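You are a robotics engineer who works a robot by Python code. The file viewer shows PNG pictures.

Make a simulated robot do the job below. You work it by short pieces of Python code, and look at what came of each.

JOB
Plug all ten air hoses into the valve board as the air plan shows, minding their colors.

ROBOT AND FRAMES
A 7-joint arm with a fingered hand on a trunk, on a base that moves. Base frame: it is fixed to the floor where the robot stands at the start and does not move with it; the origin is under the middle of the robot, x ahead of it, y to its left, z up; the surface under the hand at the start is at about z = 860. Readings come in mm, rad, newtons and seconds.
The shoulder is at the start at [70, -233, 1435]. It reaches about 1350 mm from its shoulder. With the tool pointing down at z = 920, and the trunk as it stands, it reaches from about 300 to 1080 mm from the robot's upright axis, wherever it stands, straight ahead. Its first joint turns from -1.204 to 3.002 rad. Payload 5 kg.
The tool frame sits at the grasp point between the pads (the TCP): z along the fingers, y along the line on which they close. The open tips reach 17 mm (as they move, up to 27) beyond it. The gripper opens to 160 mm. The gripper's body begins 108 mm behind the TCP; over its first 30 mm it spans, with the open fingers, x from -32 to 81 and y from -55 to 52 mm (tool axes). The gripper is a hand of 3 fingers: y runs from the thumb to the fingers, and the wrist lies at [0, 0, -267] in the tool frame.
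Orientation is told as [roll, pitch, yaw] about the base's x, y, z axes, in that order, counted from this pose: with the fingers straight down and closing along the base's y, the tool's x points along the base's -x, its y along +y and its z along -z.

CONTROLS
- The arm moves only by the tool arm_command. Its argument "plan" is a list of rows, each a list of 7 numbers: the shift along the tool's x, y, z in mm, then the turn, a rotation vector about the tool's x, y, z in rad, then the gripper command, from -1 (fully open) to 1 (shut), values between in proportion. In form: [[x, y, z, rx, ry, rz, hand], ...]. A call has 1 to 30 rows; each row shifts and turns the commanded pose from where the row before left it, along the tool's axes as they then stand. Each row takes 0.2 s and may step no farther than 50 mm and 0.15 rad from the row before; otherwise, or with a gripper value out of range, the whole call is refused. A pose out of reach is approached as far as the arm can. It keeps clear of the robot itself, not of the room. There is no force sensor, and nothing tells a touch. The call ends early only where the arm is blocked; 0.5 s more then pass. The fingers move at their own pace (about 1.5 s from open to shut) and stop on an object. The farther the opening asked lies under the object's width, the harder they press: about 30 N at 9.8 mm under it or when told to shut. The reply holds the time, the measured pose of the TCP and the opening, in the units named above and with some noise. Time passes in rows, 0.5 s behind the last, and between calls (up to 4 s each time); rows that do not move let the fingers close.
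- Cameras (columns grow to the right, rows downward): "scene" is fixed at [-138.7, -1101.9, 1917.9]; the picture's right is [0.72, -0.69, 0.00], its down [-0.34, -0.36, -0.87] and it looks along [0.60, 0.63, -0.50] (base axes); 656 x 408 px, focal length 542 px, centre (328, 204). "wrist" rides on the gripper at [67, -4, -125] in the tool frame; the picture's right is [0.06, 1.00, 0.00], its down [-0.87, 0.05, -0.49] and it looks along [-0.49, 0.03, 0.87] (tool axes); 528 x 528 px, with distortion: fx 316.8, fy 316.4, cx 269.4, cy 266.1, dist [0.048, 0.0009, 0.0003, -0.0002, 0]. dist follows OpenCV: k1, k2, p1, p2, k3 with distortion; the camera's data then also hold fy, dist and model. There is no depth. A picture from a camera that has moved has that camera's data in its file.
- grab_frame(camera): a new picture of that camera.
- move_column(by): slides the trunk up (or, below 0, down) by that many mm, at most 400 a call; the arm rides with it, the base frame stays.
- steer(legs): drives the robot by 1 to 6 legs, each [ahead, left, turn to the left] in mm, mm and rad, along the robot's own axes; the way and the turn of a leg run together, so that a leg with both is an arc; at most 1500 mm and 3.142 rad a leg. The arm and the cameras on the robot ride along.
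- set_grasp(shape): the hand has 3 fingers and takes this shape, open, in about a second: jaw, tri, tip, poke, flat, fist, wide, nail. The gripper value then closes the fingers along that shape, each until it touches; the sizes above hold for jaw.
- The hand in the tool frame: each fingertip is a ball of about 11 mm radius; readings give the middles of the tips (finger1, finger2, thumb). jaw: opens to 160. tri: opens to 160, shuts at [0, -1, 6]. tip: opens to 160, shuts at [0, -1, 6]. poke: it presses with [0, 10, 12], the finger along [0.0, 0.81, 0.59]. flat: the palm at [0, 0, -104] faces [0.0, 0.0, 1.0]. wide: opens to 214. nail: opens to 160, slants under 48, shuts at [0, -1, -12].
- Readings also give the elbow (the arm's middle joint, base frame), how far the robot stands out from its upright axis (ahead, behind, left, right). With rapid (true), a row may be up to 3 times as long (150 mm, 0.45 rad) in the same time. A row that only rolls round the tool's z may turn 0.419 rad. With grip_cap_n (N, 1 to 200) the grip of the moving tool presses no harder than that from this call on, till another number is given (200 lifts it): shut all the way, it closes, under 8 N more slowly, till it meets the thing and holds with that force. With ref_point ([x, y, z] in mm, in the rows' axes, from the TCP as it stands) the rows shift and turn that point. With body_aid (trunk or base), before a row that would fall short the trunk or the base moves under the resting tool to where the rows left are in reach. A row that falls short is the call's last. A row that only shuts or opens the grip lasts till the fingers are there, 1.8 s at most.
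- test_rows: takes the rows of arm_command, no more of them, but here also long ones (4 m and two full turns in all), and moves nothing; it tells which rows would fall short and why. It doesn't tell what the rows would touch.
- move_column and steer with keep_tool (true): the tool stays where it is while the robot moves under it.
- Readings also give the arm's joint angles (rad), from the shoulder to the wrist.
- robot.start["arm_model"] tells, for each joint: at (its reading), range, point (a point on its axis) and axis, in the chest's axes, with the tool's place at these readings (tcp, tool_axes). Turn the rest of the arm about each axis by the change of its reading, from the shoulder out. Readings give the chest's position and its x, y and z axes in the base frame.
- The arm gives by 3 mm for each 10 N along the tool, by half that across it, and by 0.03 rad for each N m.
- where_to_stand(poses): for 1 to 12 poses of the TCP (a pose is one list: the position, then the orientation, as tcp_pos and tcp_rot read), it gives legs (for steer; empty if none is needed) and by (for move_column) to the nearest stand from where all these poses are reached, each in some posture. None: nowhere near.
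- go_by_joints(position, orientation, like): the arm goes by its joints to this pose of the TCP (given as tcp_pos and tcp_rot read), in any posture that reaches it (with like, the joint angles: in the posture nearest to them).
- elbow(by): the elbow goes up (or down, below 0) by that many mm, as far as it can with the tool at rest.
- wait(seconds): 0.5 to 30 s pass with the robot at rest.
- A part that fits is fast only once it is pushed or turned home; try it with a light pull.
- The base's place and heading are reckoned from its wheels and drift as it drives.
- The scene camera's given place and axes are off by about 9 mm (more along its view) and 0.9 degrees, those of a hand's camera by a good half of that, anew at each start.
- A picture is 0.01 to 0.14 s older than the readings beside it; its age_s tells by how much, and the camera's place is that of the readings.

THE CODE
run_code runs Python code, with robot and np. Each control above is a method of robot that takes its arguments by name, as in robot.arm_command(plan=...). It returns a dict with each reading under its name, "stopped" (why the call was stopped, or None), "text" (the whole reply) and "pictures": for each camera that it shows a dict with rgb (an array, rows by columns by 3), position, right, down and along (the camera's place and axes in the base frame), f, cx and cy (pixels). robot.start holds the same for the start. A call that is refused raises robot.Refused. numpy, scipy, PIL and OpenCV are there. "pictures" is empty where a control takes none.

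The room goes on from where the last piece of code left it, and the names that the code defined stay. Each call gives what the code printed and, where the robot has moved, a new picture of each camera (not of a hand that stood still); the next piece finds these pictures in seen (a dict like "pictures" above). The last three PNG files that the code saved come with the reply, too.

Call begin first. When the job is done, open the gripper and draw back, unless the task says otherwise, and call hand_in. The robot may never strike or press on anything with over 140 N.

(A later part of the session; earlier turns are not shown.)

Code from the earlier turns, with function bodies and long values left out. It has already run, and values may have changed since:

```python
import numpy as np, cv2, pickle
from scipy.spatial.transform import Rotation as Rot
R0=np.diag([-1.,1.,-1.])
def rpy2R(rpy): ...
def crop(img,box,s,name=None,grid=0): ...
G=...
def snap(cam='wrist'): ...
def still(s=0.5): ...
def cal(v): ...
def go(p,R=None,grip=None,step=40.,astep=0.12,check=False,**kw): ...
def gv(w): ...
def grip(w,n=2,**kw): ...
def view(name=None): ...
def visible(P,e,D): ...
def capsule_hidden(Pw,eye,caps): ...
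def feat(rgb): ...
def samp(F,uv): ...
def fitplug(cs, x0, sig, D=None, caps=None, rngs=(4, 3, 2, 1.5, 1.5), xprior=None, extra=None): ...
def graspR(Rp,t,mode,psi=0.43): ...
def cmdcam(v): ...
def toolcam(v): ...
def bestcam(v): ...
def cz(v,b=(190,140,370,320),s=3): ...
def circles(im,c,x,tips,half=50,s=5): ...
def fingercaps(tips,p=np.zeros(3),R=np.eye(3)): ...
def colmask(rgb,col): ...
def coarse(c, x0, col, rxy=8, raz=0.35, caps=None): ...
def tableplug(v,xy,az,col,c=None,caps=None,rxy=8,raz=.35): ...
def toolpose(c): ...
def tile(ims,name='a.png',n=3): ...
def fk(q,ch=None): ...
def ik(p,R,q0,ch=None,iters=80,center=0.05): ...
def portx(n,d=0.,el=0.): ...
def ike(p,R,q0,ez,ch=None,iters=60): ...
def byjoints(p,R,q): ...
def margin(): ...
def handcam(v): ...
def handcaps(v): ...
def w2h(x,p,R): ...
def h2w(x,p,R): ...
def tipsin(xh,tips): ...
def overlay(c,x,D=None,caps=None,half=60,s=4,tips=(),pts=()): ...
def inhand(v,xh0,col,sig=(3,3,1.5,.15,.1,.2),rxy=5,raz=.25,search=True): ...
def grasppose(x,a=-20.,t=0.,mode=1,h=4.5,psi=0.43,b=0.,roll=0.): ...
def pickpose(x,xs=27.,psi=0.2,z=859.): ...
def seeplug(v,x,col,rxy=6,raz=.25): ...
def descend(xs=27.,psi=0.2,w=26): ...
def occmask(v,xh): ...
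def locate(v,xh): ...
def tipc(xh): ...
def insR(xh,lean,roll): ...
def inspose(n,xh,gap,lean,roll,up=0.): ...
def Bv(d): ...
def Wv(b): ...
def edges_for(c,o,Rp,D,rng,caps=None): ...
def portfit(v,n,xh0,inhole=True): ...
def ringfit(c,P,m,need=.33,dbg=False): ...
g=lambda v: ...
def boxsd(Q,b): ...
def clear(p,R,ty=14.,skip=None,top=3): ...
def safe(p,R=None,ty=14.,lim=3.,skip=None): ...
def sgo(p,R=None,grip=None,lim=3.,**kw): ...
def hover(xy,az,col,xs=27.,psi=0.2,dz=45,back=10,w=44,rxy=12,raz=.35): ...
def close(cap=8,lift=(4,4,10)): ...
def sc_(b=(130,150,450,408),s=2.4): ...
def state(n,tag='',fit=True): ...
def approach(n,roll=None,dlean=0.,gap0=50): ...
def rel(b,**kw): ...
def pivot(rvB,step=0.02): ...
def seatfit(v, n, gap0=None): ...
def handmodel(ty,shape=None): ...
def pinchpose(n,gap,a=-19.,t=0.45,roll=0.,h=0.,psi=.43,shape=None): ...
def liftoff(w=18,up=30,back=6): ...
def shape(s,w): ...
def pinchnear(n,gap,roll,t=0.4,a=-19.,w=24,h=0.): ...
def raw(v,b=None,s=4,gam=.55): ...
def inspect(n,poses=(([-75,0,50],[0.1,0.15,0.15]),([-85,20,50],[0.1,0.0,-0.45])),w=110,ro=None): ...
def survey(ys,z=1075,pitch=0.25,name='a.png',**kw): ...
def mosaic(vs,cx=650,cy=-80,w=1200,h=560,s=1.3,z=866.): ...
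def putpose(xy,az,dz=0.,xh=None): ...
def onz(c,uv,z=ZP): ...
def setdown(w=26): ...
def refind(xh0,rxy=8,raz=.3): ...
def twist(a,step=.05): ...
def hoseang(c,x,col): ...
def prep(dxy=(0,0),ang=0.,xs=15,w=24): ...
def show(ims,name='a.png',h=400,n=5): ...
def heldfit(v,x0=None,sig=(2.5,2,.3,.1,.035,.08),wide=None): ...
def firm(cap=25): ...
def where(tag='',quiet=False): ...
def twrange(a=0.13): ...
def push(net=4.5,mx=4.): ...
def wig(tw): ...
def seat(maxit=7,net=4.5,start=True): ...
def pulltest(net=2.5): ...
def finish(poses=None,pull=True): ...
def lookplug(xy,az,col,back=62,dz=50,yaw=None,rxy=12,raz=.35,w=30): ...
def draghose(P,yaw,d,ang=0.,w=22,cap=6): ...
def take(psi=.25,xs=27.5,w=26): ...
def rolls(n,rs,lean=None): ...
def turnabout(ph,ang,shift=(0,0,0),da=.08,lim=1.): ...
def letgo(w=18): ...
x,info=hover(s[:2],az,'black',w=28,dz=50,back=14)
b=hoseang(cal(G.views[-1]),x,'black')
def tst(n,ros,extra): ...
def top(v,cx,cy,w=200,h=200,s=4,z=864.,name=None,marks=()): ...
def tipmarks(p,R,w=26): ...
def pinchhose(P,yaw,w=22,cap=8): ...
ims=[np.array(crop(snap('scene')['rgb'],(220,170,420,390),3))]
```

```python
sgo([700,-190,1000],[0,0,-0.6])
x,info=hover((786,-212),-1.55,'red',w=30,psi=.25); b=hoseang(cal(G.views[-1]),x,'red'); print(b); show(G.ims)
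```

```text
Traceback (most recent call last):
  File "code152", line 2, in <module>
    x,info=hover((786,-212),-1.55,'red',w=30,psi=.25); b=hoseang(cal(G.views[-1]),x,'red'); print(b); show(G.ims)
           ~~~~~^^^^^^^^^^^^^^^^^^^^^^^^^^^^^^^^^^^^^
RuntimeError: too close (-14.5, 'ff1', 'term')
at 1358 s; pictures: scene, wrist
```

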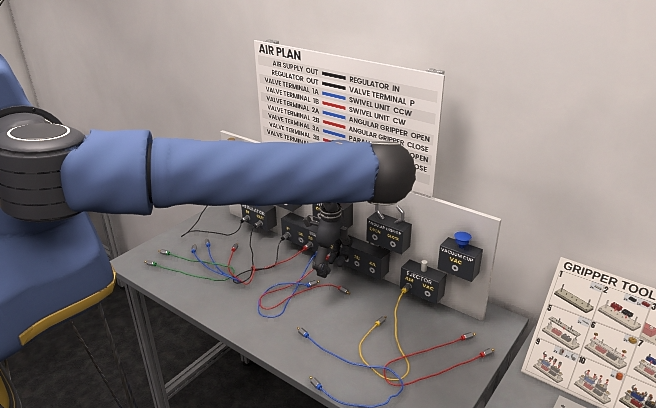

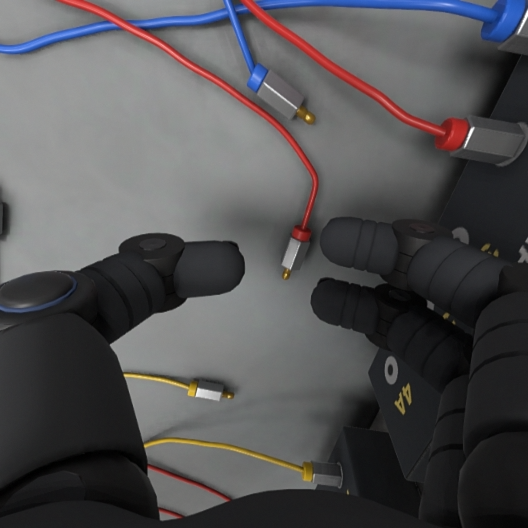

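```python
sgo([730,-195,950]); grip(0,3,grip_cap_n=5); R=rpy2R([0,-0.15,0.15]); print((R@R0).round(2), G.r['fingertips'])
if (R@R0)[0,2]>0: R=rpy2R([0,0.15,0.15])
if (R@R0)[0,2]>0: raise RuntimeError('lean')
p=np.array([824.,-188,862.]); print((R@R0)[:,2],clear(p,R),clear(p+[0,0,25],R))
sgo([790,-192,900],R); sgo(p+[0,0,25],R,step=10); still(); e=G.pc-G.p; go(p+np.r_[e[:2],0],R,step=6); still(); G.ims=[raw(view(),(140,100,410,370),1.5)]
go(G.pc+[-52,-14,0],step=5); still(); G.ims.append(raw(view(),(140,100,410,370),1.5))
sgo(G.pc+[0,0,30],step=10); sgo([735,-190,940],[0,0,0.15],grip=gv(80)); still(); v=view(); G.ims.append(top(v,740,-170,160,160,3)); show(G.ims,h=480)
```

```text
[[ 0.98 -0.15 -0.15]
 [ 0.15  0.99 -0.02]
 [ 0.15  0.    0.99]] [[14.9, 4.8, -12.0], [-15.4, 5.2, -12.2], [-0.3, -8.7, -13.9]]
[-0.148 -0.022  0.989] [(3.9, 'ff1', 'plugB2'), (3.9, 'ff2', 'plugB2'), (10.4, 'ff1', 'term')] [(9.3, 'ff0', 'term'), (10.1, 'ff1', 'term'), (12.0, 'ff2', 'term')]
at 1377 s; pictures: scene, wrist, a.png
```

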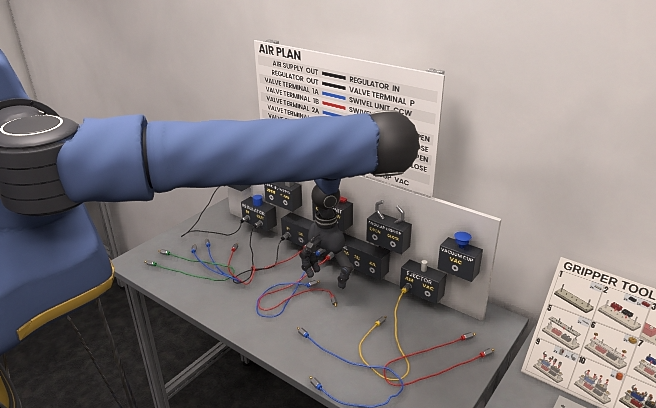

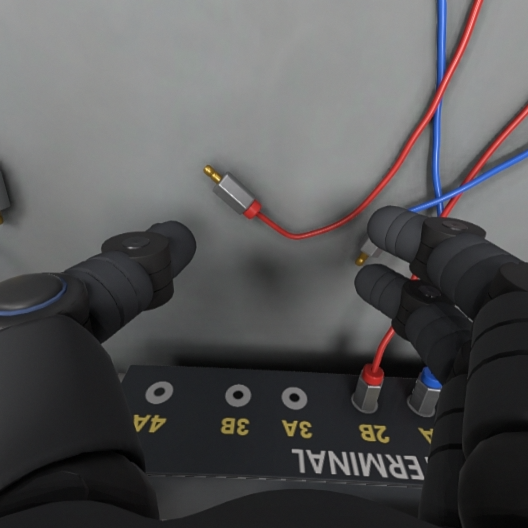

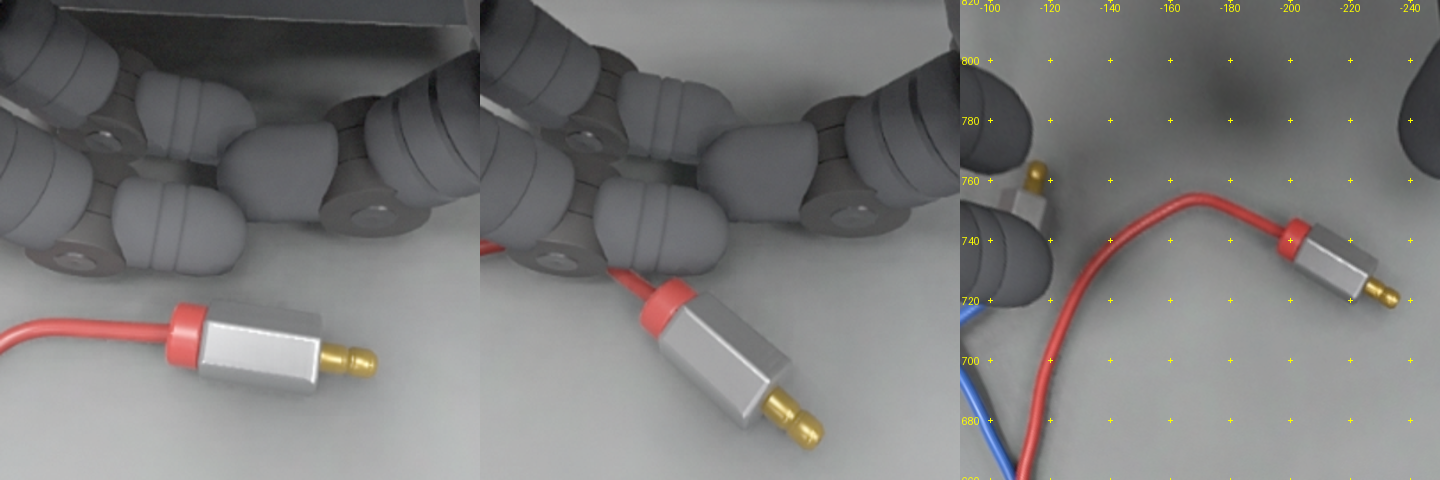

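```python
src='''
def putdown(xy,az,via=25):
    p,R=putpose(xy,az,via); sgo(np.r_[G.pc[:2],max(G.pc[2],p[2])],step=10); sgo(np.r_[p[:2],G.pc[2]],R,step=10,astep=.1)
    grip(0,1,grip_cap_n=8); p[2]=863.5; go(p,R,step=5); grip(24,4); go(G.pc+[0,0,25],step=8); still(); refind([28,-2,0,-.06,0,.54],10,.4); print('hose',hoseang(cal(G.views[-1]),G.x,G.col))
'''
open('lib39.py','w').write(src); exec(src)
sgo([715,-200,965],[0,0,-0.9],grip=gv(30))
x,info=hover((725,-224),-2.1,'red',w=30,psi=.25); b=hoseang(cal(G.views[-1]),x,'red'); print(b)
descend(xs=27.5,psi=.28); close(); print(margin())
putdown((668,-292),-1.45); G.park['m2']=G.x.copy(); show(G.ims)
```

```text
hover [ 723.548 -224.555   -2.118] 79.4 1.93 q[ 1.35  0.61 -1.82  1.65 -1.21 -0.22  2.86] m=0.14(j7) elbow [ 539. -526. 1423.] [(39.0, 'rf1', 'term'), (39.0, 'rf2', 'term')]
(np.float64(-0.05), 1.0)
 low [ 3.9 -5.1  0. ] z 866.8 867.7 79.4
 low [-0.2 -0.   0. ] z 867.6 868.4 82.0
 down 859.2 858.3 [28.942 -6.434  8.903 -0.283  0.013  0.595] 79.4
 shut 5.8 [[15.1, 7.0, -11.1], [-15.3, 13.3, -10.6], [0.2, -20.2, -13.3]]
 held 0.4 [[15.0, 4.6, -12.4], [-14.9, 12.5, -11.4], [0.1, -15.7, -13.5]] [30.999 -4.62   4.29  -0.129 -0.046  0.552] 54.5
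q[ 1.32  0.63 -1.83  1.62 -1.16 -0.23  2.81] m=0.19(j7) elbow [ 527. -536. 1408.]
plug [ 663.015 -287.703   -1.456] 76.0
hose (np.float64(0.01), 1.0)
at 1399 s; pictures: scene, wrist, a.png
```

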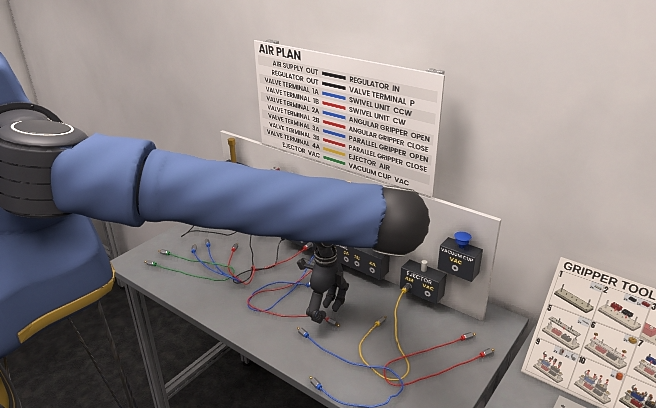

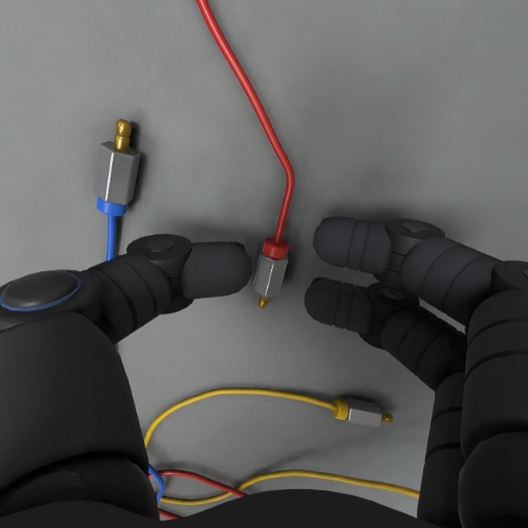

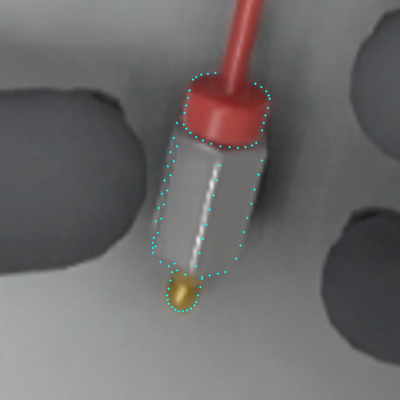

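```python
sgo(G.pc+[0,0,50]); x,info=hover((752,-115),-0.2,'blue',xs=13,psi=0,w=30,dz=55,back=0); v=G.views[-1]; print(hoseang(cal(v),x,'blue'))
show(G.ims+[top(v,735,-115,130,130,4,marks=tipmarks(*pickpose(x,13,0),22))],h=520)
```

```text
hover [ 751.623 -114.151   -0.265] 84.8 1.95 q[ 1.43  0.49 -1.91  1.66 -1.17 -0.16  1.36] m=0.30(j5) elbow [ 576. -466. 1447.] [(21.1, 'ff1', 'plugA2'), (21.1, 'ff2', 'plugA2')]
(np.float64(0.73), 1.0)
at 1404 s; pictures: scene, wrist, a.png
```

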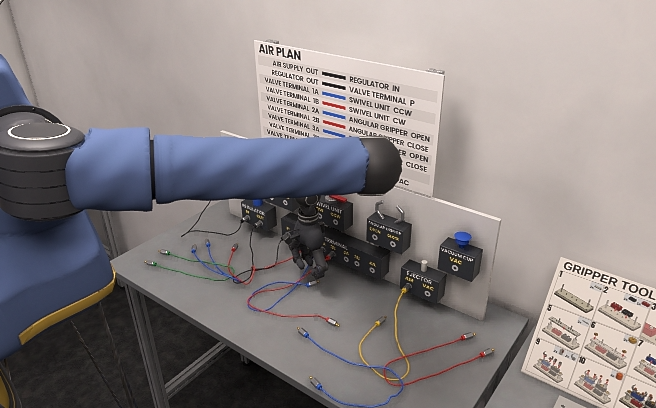

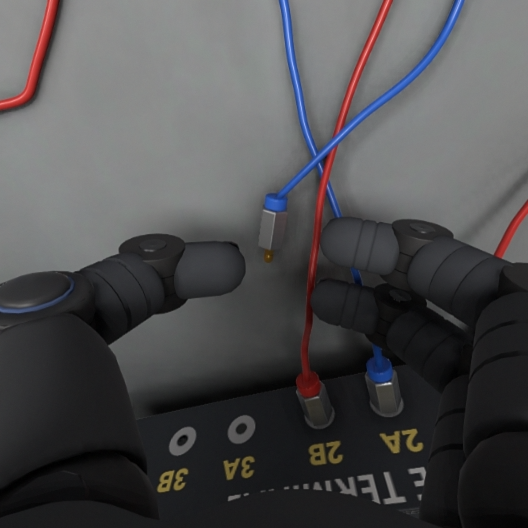

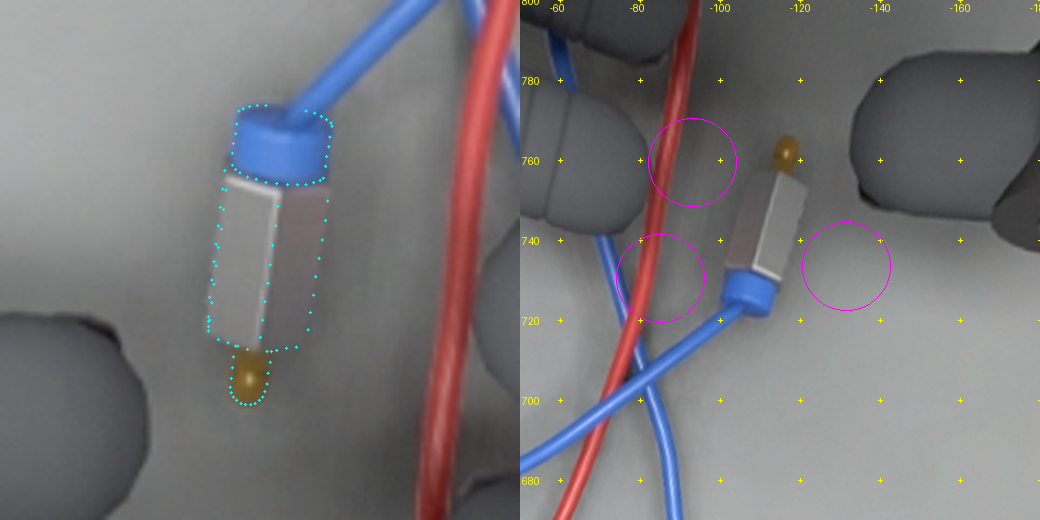

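```python
src='''
def descend(xs=27.,psi=0.2,w=26,side=0.):
    x=G.x; p,R=pickpose(x,xs,psi); L=(R@R0)[:,1]
    go(p+[0,0,40 if side else 28]+side*L,R,grip=gv(w),step=20); grip(w)
    if side: go(p+[0,0,19]+side*L,R,step=8); go(p+[0,0,19],R,step=5)
    go(p+[0,0,9],R,step=8); still()
    for it in range(3):
        v=view(); x,info,c=seeplug(v,x,G.col,3 if it else 5,.1); pt,Rt=toolpose(c)
        p,R=pickpose(x,xs,psi); e=p-pt; e[2]=0
        if info['score']<45: print(' low fit poor',info['score'])
        if np.linalg.norm(e)<1.0 or it==2: break
        go(G.pc+e,R); still()
    G.x=x; zt=(pt[2]+G.p[2])/2
    go(G.pc+[0,0,858.3-zt],step=4); still(); v=view()
    xh,info,im=inhand(v,w2h(x,G.p,G.R),G.col,sig=(3,3,.5,.15,.01,.1),rxy=3,raz=.1); G.ims.append(im); G.xh=xh
    print(' down',G.p[2],G.pc[2].round(1),xh.round(2),info['score'])
def prep(dxy=(0,0),ang=0.,xs=15,w=24,side=0.):
    descend(xs=xs,psi=0.,w=w,side=side); grip(10,3,grip_cap_n=5); im=raw(view(),(140,100,410,370),1.5)
    turnabout([xs-30,0],ang,(dxy[0],dxy[1],1.)); grip(26,3); go(G.pc+[0,0,20],step=8); still()
    refind([xs,-2,0,-.08,0,.54],10,.45); print('hose',hoseang(cal(G.views[-1]),G.x,G.col)); G.ims=[im]+G.ims
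def take(psi=.25,xs=27.5,w=26,side=0.):
    descend(xs=xs,psi=psi,w=w,side=side); v1=G.views[-1]; close(); v2=G.views[-1]; G.pim=[raw(v,(170,150,380,360),2) for v in (v1,v2)]
    good=G.xh[3]>-.2 and G.r['fingertips'][1][1]-G.r['fingertips'][2][1]>24
    if good: firm(); G.pim+=G.ims; good=G.xh[3]>-.17
    show(G.pim); print('GOOD' if good else 'BAD'); return good
'''
open('lib40.py','w').write(src); exec(src)
prep((-14,-56),-0.85,xs=13,w=22,side=-22); G.park['M1b']=G.x.copy(); show(G.ims)
```

```text
down 859.3 858.4 [12.69 -0.23  8.47  0.   -0.01  0.48] 75.7
plug [ 720.2   -184.703   -0.991] 70.9
hose (np.float64(0.58), 1.0)
at 1419 s; pictures: scene, wrist, a.png
```

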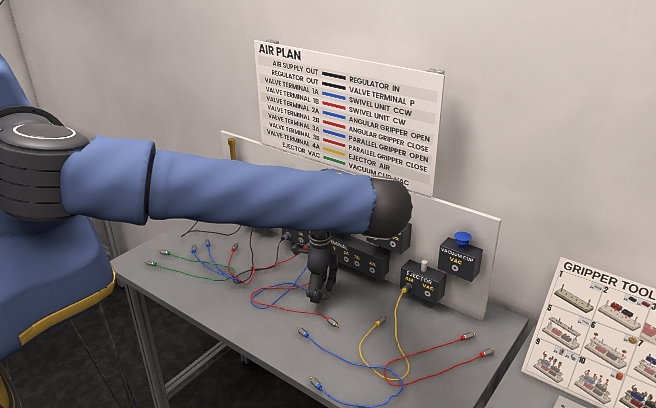

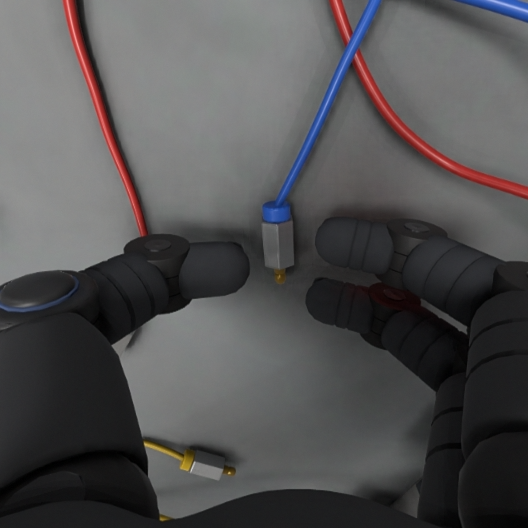

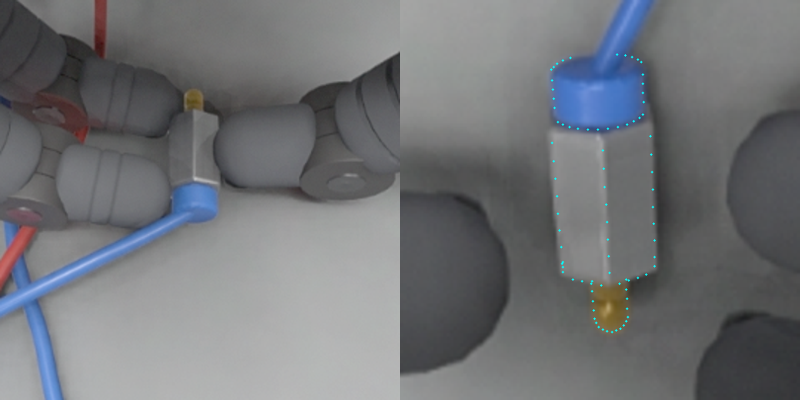

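```python
sgo(G.pc+[0,0,70]); sgo([620,-240,970],[0,0,0.4],grip=gv(30))
x,info=hover((578,-235),1.52,'blue',w=30,psi=.25); b=hoseang(cal(G.views[-1]),x,'blue'); print(b)
if info['score']>55 and abs(b[0])<.3 and take(psi=float(np.clip(.27-b[0],.1,.4))): rolls('A3',(.1,.15,.2,.3))
```

```text
hover [ 578.687 -234.135    1.514] 83.7 1.94 q[ 1.49  0.82 -2.12  2.04 -1.03 -0.32 -0.62] m=0.44(j5) elbow [ 474. -622. 1481.] []
(np.float64(-0.05), 1.0)
 down 859.7 859.5 [28.26 -7.62  8.29 -0.32  0.    0.57] 77.1
 shut 7.4 [[14.9, 9.9, -10.8], [-15.4, 14.5, -11.4], [0.3, -19.5, -12.4]]
 held 0.9 [[14.6, 4.2, -12.5], [-14.8, 13.2, -11.2], [-0.3, -15.1, -12.6]] [29.097 -2.247  4.277 -0.08  -0.104  0.438] 50.4
firm [28.04 -2.2   4.25 -0.1  -0.13  0.47] 46.7 [[15.0, -0.7, -11.8], [-14.6, 13.5, -10.3], [0.2, -13.8, -12.4]]
GOOD
  0.1 [(8.2, 'ff0', 'plugB2'), (8.2, 'ff1', 'plugB2'), (8.3, 'th1', 'term')]
  0.15 [(8.3, 'th1', 'term'), (8.3, 'th2', 'term'), (10.3, 'ff0', 'plugB2')]
  0.2 [(8.3, 'th1', 'term'), (8.3, 'th2', 'term'), (8.7, 'palm', 'ag')]
  0.3 [(5.8, 'palm', 'ag'), (8.3, 'th1', 'term'), (8.3, 'th2', 'term')]
at 1440 s; pictures: scene, wrist, a.png
```

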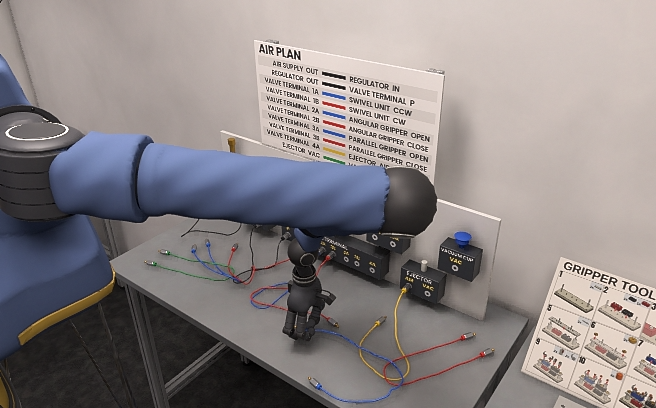

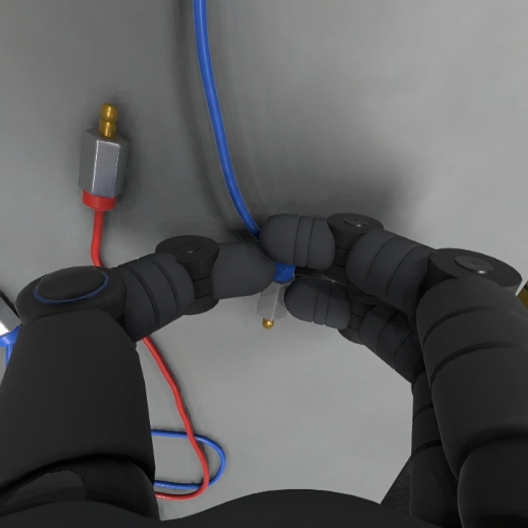

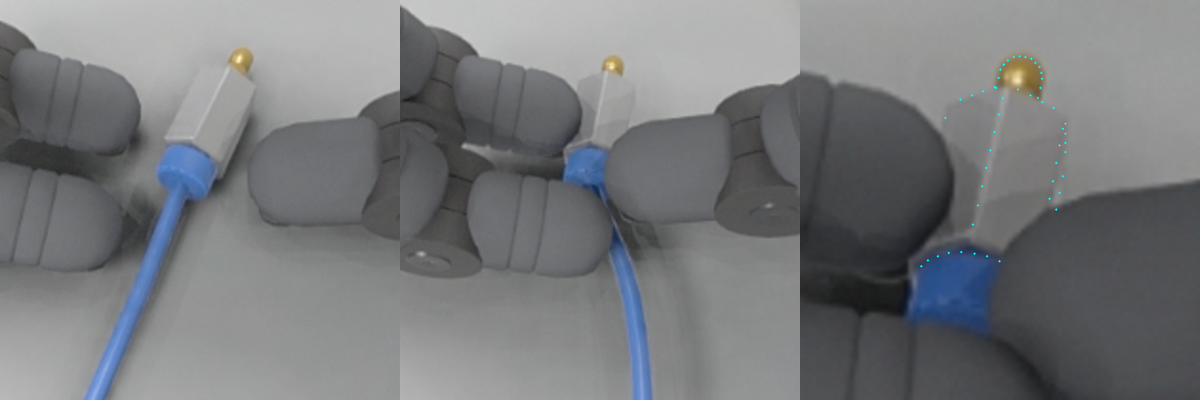

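```python
sgo([600,-300,1000],step=10); sgo([730,-290,1030],[0,0,0.8],step=8,astep=.08); sgo([755,-175,955],[0,0,0.25],step=8,astep=.08)
e=approach('A3',0.19,dlean=-0.02)
okk=np.hypot(e[1],e[2])<1 and seat()
if okk: finish()
else: show(G.ims[-5:])
```

```text
far tip [-52.5   4.7   0.4] az/el -0.015 -0.005 xh [28.18 -2.44  4.24 -0.11 -0.12  0.54] 43.4 ['A3', 'B3'] lag [-2.6  5.2  0.1]
near tip [-17.2   5.6   0.4] az/el 0.016 -0.035 xh [28.07 -2.68  4.26 -0.1  -0.14  0.5 ] 43.1 ['A3'] lag [-2.1  5.8  0.5]
fine tip [-5.8 -0.2  0.1] az/el 0.019 -0.045 xh [28.   -2.7   4.25 -0.1  -0.15  0.47] 43.9 ['A3'] lag [-2.8  5.7  0.7]
q[ 1.35  0.63 -1.81  1.56 -0.99 -0.11  0.63] m=0.48(j5) elbow [ 530. -536. 1427.] [(2.9, 'ff0', 'term'), (3.6, 'palm', 'ag'), (5.0, 'th1', 'term')]
  in port [37.4 -3.8  3.6] net [-0.5  0.5 -0.9] 1
  twist range [ 0.12 -0.12]
  it0 port [32.1 -3.1  3.9] net [-1.3  0.2 -1. ] 0
  it1 port [28.8 -3.   3. ] net [-3.6  0.3  0.2] 0
  it2 port [28.7 -2.3  2.7] net [-4.4 -0.4  0.1] 0
  HOME?
  pull port [29.1 -3.6  3. ] net [ 2.1  1.  -0.1] 0
  back port [28.9 -3.3  2.9] net [-3.7  0.6 -0. ] 0
inspect A3 sh [-0.05  0.12  0.05] az -0.010 el -0.003 ro 0.77 129.8
at 1484 s; pictures: scene, wrist, a.png
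```

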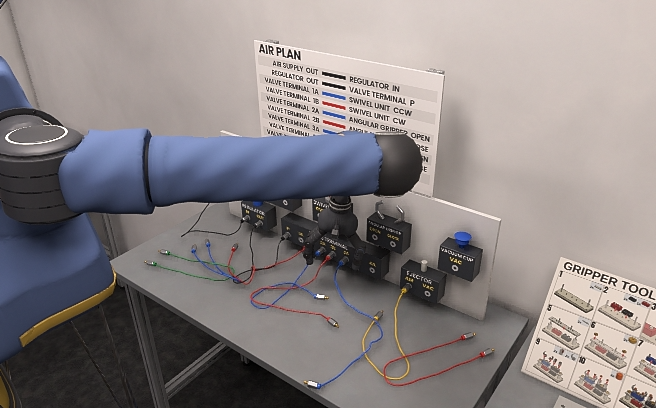

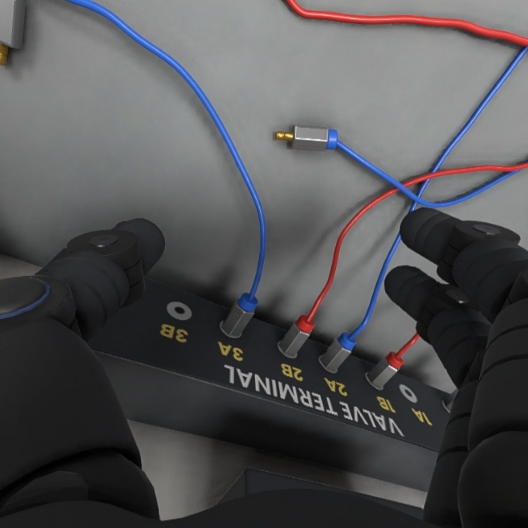

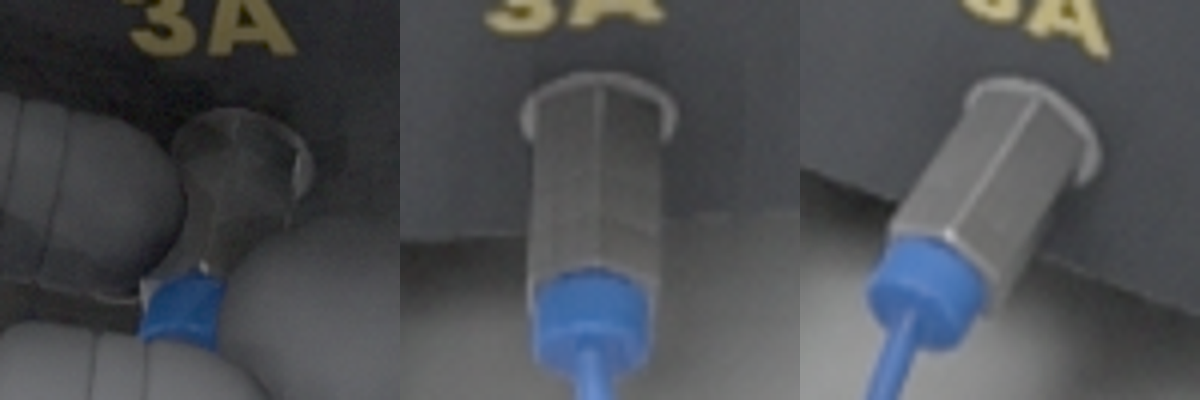

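```python
src='''
def sync():
    still(); P=[];V=[]
    for k in range(3): still(); P.append(G.p.copy()); V.append(Rot.from_matrix(G.R@G.Rc.T).as_rotvec())
    d=np.mean(P,0)-G.pc; r=np.mean(V,0); G.pc=G.pc+.8*d; G.Rc=Rot.from_rotvec(.7*r).as_matrix()@G.Rc; print('sync',d.round(1),(r*1e3).round())
'''
open('lib41.py','w').write(src); exec(src)
sgo([640,-250,1010],[0,0.,0.15]); sync()
sgo([545,-400,1000],[0,0.,0.15]); still(); v=view(); im=top(v,560,-400,220,220,2.4)
sgo([600,250,1000],[0,0,0.6],grip=gv(30)); sync()
x,info=hover((595,319),0.83,'blue',w=30,psi=.25); b=hoseang(cal(G.views[-1]),x,'blue'); print(b); show([im]+G.ims,h=528)
```

```text
sync [-4.3  4.2 -1.1] [ 3. -2.  2.]
sync [1.1 0.6 2.3] [ 4. -2.  0.]
hover [594.57  318.731   0.887] 76.7 1.94 q[ 1.48 -0.21 -2.05  1.52 -1.11 -0.07  0.66] m=0.19(j2) elbow [ 607.  -86. 1460.] []
(np.float64(-0.44), 1.0)
at 1500 s; pictures: scene, wrist, a.png
```

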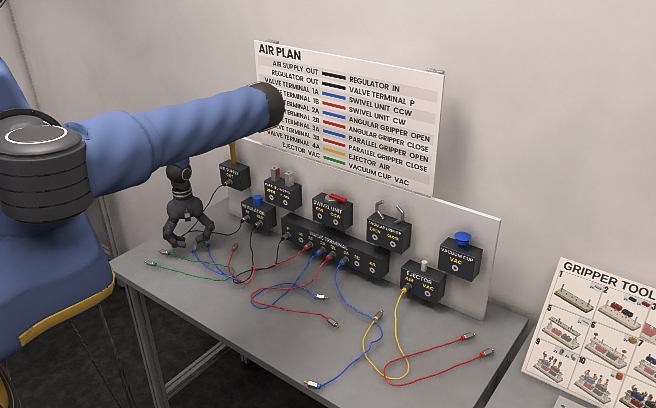

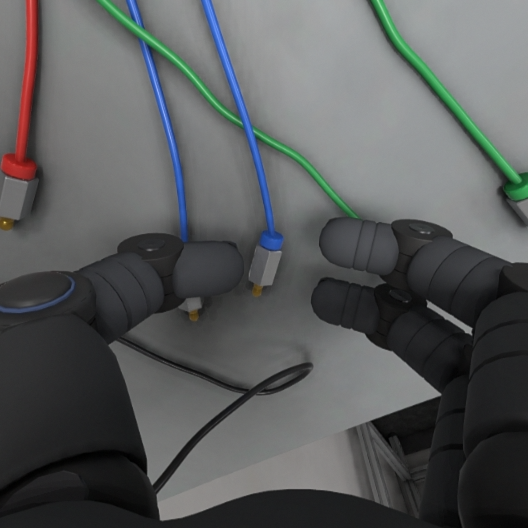

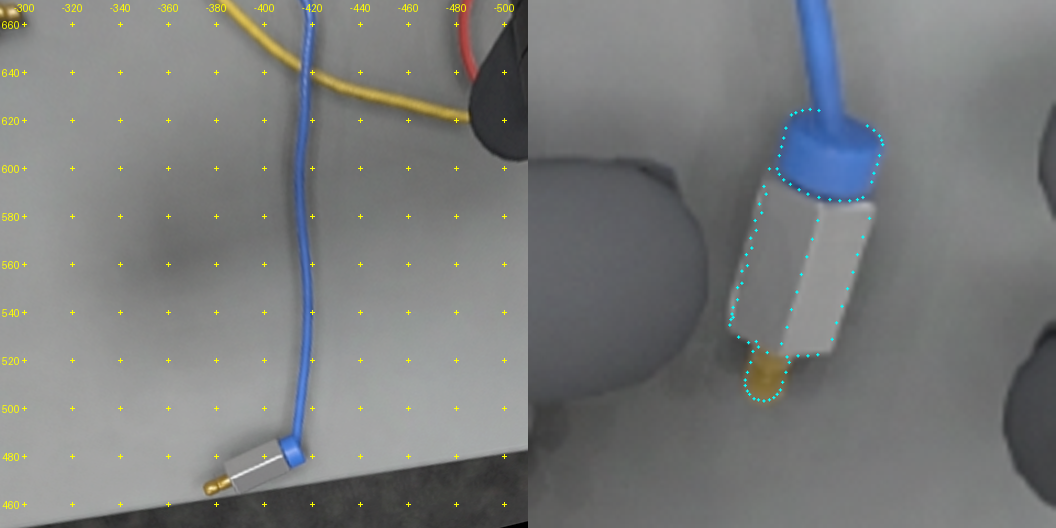

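```python
prep((-4,34),0.72,xs=14,w=22); b=hoseang(cal(G.views[-1]),G.x,'blue')
if b[0]>-.1 and take(psi=float(np.clip(.3-b[0],.1,.4))): rolls('A1',(-.1,-.05,0,.05))
```

```text
down 859.7 859.3 [13.97 -0.37  8.38 -0.    0.01  0.52] 78.4
plug [574.483 360.43    1.446] 73.2
hose (np.float64(0.04), 1.0)
 down 858.5 858.5 [28.53 -5.54  9.41 -0.26  0.    0.54] 72.1
 shut 8.3 [[14.1, 8.8, -11.9], [-14.9, 15.5, -12.7], [-0.3, -19.6, -14.1]]
 held 1.4 [[15.2, 4.7, -11.7], [-14.5, 13.2, -11.9], [-0.2, -16.0, -12.8]] [30.067 -2.31   4.279 -0.062 -0.084  0.411] 54.8
firm [29.2  -1.79  4.27 -0.08 -0.11  0.43] 46.0 [[14.7, 0.5, -11.7], [-15.3, 14.5, -9.8], [-0.2, -13.9, -12.0]]
GOOD
  -0.1 [(-1.2, 'box', 'pg'), (1.5, 'th0', 'plugB1'), (3.2, 'th1', 'plugB1')]
  -0.05 [(-0.1, 'th0', 'plugB1'), (1.4, 'th1', 'plugB1'), (5.5, 'ff0', 'plugP')]
  0 [(-1.6, 'th0', 'plugB1'), (-0.5, 'th1', 'plugB1'), (7.5, 'ff0', 'plugP')]
  0.05 [(-3.2, 'th0', 'plugB1'), (-2.4, 'th1', 'plugB1'), (6.7, 'palm', 'sw')]
at 1524 s; pictures: scene, wrist, a.png
```

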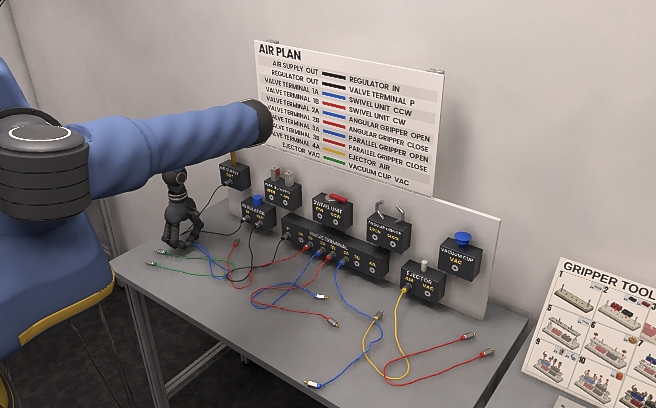

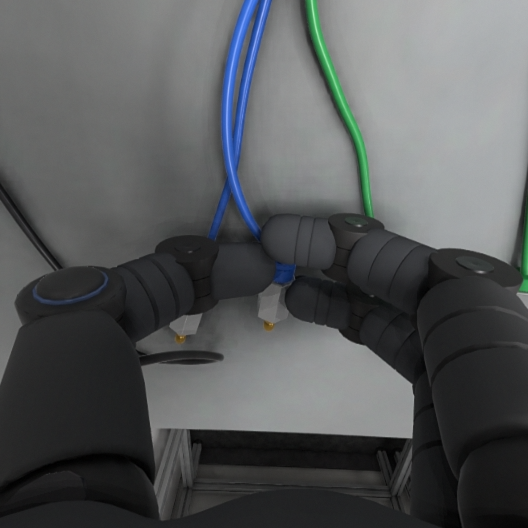

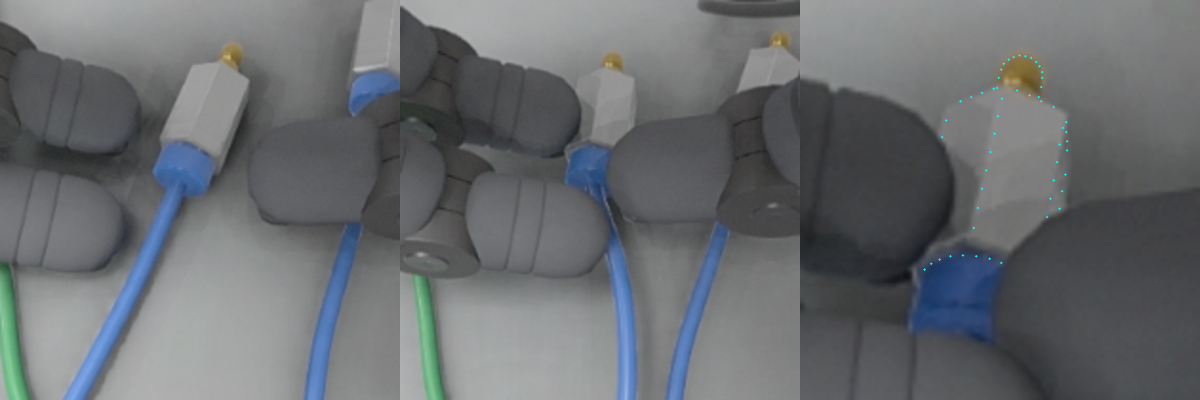

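```python
sgo(G.pc+[0,0,60],step=10); sgo([590,200,1040],[0,0,1.2],step=12,astep=.08); sgo([690,40,1020],[0,0,0.3],step=10,astep=.08); sgo([735,15,950],[0,0,0.22],step=8)
e=approach('A1',-0.06,dlean=-0.01); show(G.ims)
```

```text
far tip [-48.4   0.4  -1.4] az/el -0.015 -0.017 xh [29.55 -2.35  4.26 -0.09 -0.11  0.45] 44.7 ['A1'] lag [ 1.2  1.2 -1.4]
near tip [-15.2   0.2  -1.6] az/el -0.007 -0.021 xh [29.32 -2.47  4.29 -0.1  -0.12  0.42] 45.5 ['A1'] lag [-0.   0.5 -1.4]
fine tip [-4.5  0.2  0.6] az/el -0.004 -0.031 xh [29.12 -2.42  4.27 -0.09 -0.13  0.42] 47.1 ['A1'] lag [ 0.7  0.6 -0.7]
q[ 1.44  0.22 -1.96  1.49 -1.15 -0.22  1.03] m=0.32(j5) elbow [ 618. -325. 1458.] [(1.1, 'th0', 'plugB1'), (2.8, 'th1', 'plugB1'), (4.9, 'box', 'pg')]
at 1541 s; pictures: scene, wrist, a.png
```

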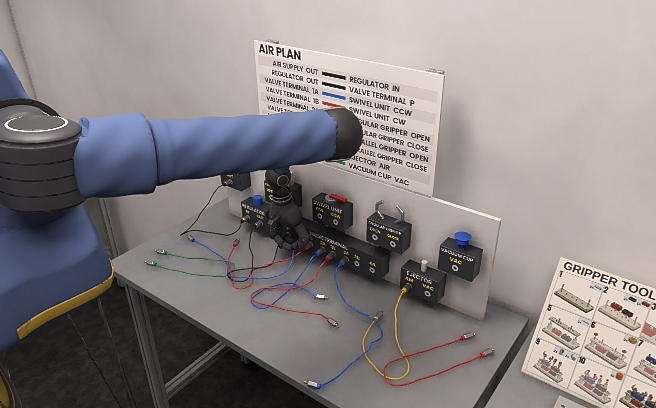

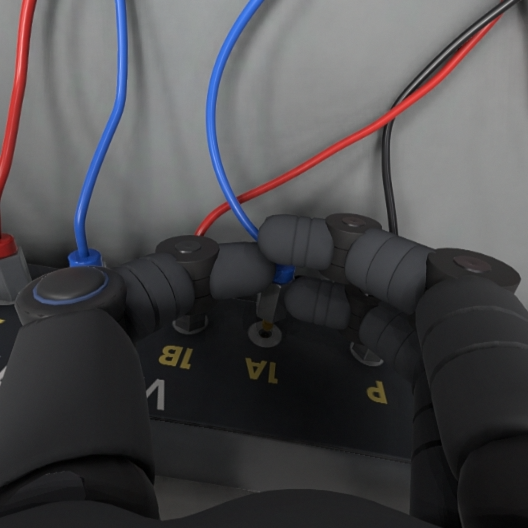

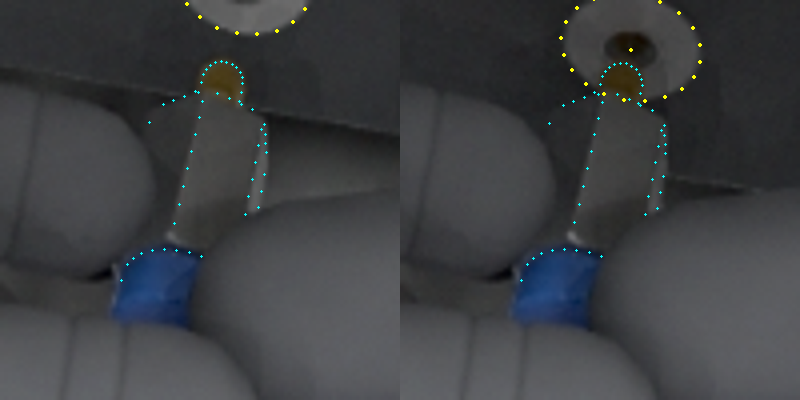

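```python
src='''
def seat(maxit=8,net=4.5,start=True,tw=None):
    G.ims=[]
    if start:
        G.lag0=np.zeros(3); where('0',True); G.lag0=G.lag.copy(); rel([6,0,0],step=3); rel([3,0,0],step=3); still(); where('in')
        if G.lag[0]-G.lag0[0]<-2.8: print('blocked at the mouth'); return False
    tw=twrange() if tw is None else tw; print('  twist range',np.round(tw,2)); stall=0
    for k in range(maxit):
        x0=G.ph[0]; push(net); still(); where('',True); G.ims.pop(); push(net,2.5); wig(tw)
        if tw[0]-tw[1]<.12:
            for rv in ([0,.02,0],[0,-.02,.02],[0,-.02,-.02],[0,.02,-.02],[0,0,.02]): pivot(rv,.03)
        still(); where('it%d'%k)
        stall=stall+1 if x0-G.ph[0]<.35 else 0
        if stall>=1 and G.ph[0]<G.xh[0]+1.0: print('  HOME?'); return True
        if stall>=2: print('  stalled'); return False
    return False
G.tight=False
def letgo(w=18):
    if G.tight:
        grip(14,4); rel([-24,0,0],step=4); grip(19,2); go(G.pc-G.Rc[:,2]*26-7*G.n,step=8); rel([-20,0,4])
    else:
        grip(w,4); go(G.pc-G.Rc[:,2]*26-7*G.n,step=8); rel([-40,0,4])
'''
open('lib42.py','w').write(src); exec(src)
okk=seat(tw=(.025,-.025)); show(G.ims[-5:])
```

```text
in port [39.4 -3.5  1.7] net [-2.8  0.   0.5] 1
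blocked at the mouth
at 1543 s; pictures: scene, wrist, a.png
```

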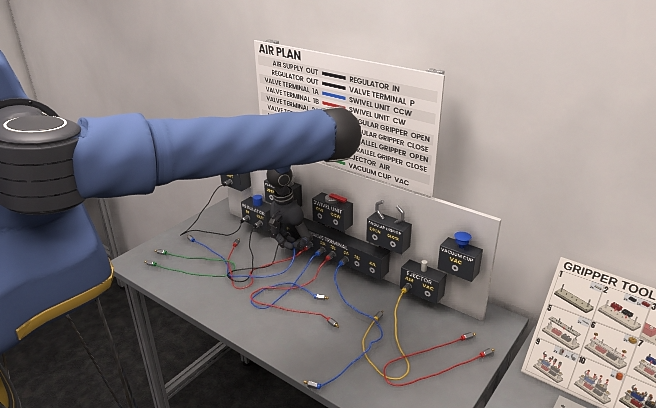

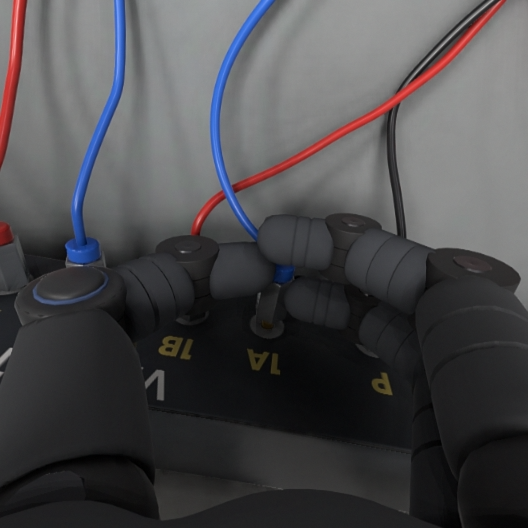

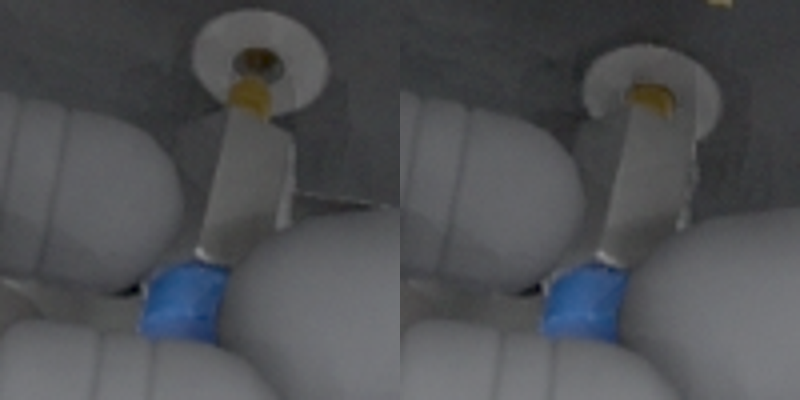

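```python
rel([-1.5,0,-1.3],step=2); still(); where('low'); rel([2,0,0]); still(); where('in')
if G.ph[0]<38.6: okk=seat(start=False,tw=(.025,-.025))
show(G.ims[-5:])
```

```text
low port [39.5 -3.7  1.9] net [-1.4  0.   1.6] 1
  in port [39.4 -3.7  1.9] net [-3.4  0.   1.5] 1
at 1545 s; pictures: scene, wrist, a.png
```

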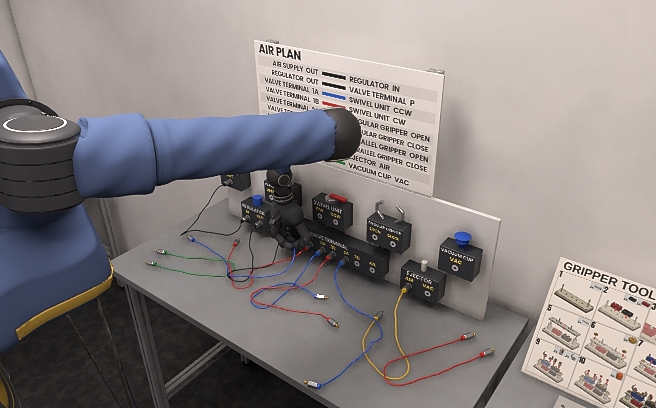

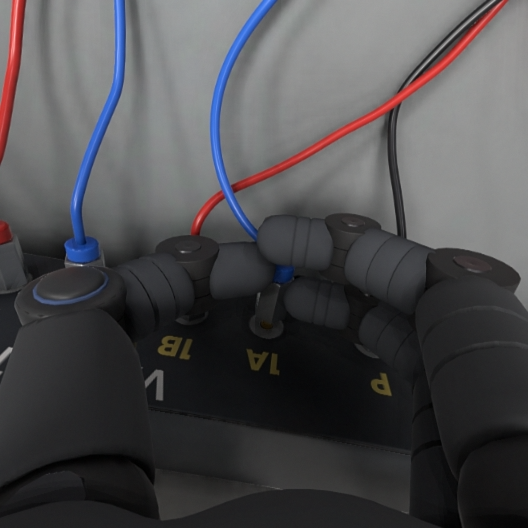

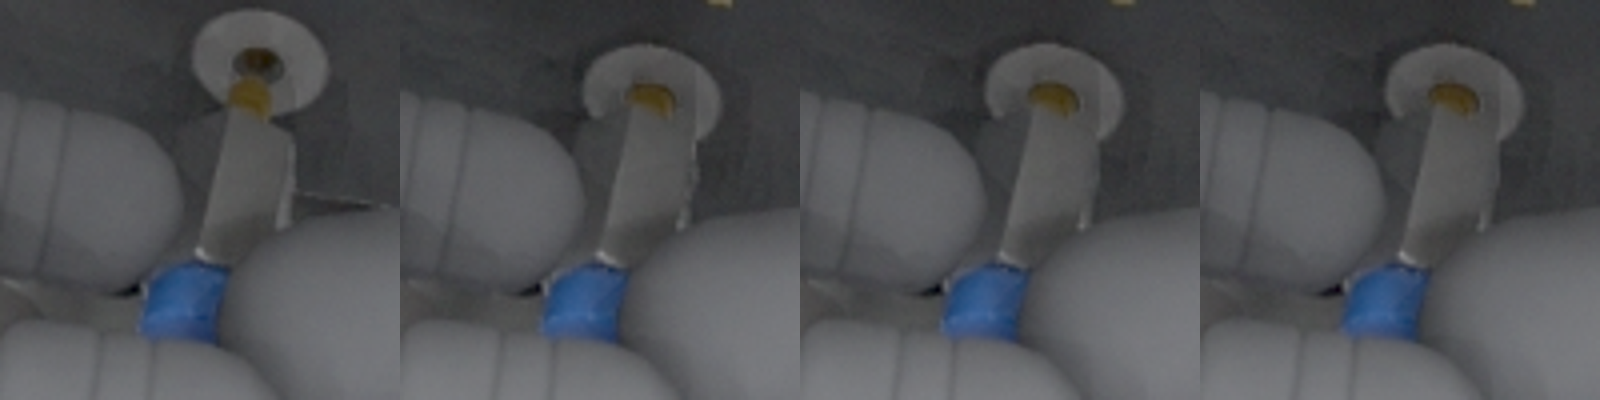

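```python
rel([0,0,0.7]); still(); where('z')
okk=seat(start=False,tw=(.025,-.025)); show(G.ims[-5:])
```

```text
z port [39.4 -3.8  1.9] net [-3.3  0.1  0.8] 1
  twist range [ 0.02 -0.02]
  it0 port [35.3 -3.8  2.4] net [-2.   0.5  0.9] 1
  it1 port [33.4 -3.5  2.6] net [-2.8  0.5  0.8] 1
  it2 port [31.  -3.1  2.6] net [-2.4  0.3  1. ] 0
  it3 port [30.4 -2.   3.1] net [-4.1 -0.7  0.6] 0
  it4 port [29.2 -2.1  3.9] net [-3.3 -0.6 -0.1] 0
  it5 port [30.  -2.1  3.9] net [-5.4 -0.7 -0. ] 0
  HOME?
at 1579 s; pictures: scene, wrist, a.png
```

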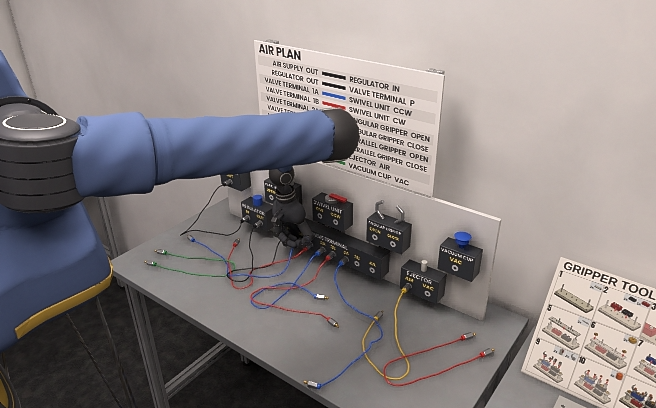

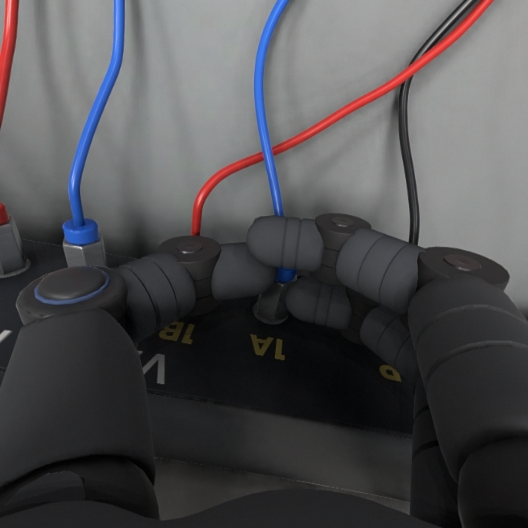

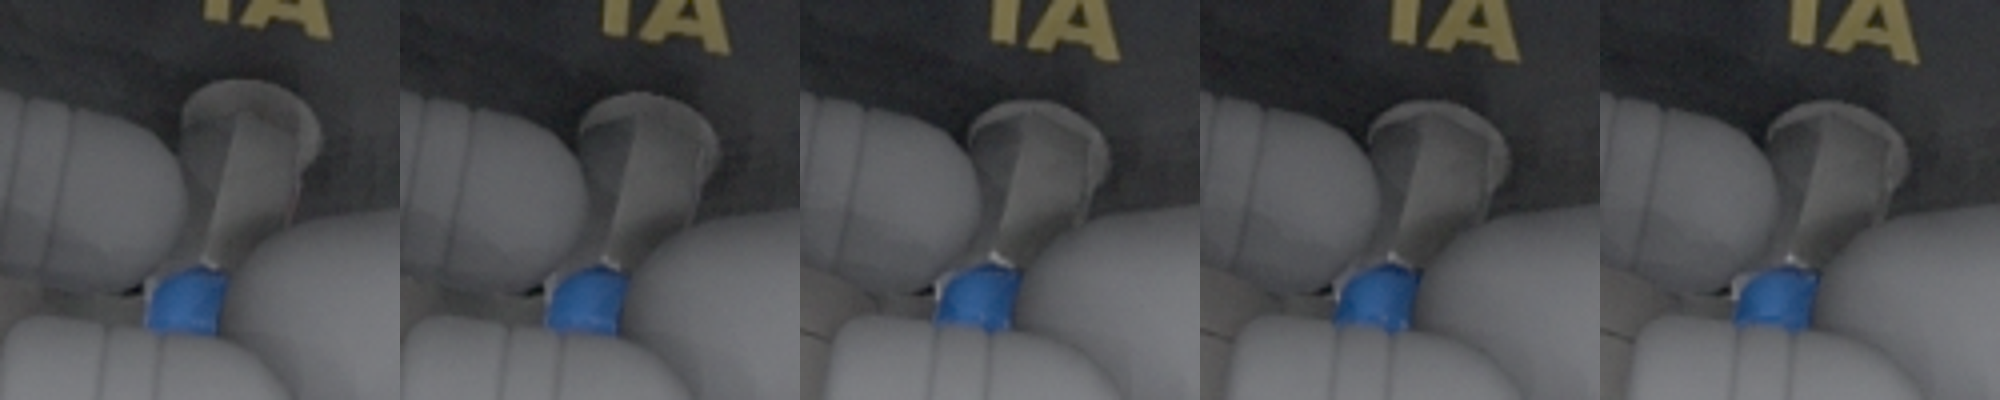

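```python
G.tight=True; finish(); G.tight=False
```

```text
pull port [30.6 -3.2  2.1] net [1.7 0.5 1.4] 0
  back port [30.7 -3.2  2.1] net [-4.4  0.4  1.5] 0
inspect A1 sh [-1.82 -0.01  0.5 ] az -0.006 el -0.072 ro 0.42 109.6
at 1594 s; pictures: scene, wrist, a.png
```

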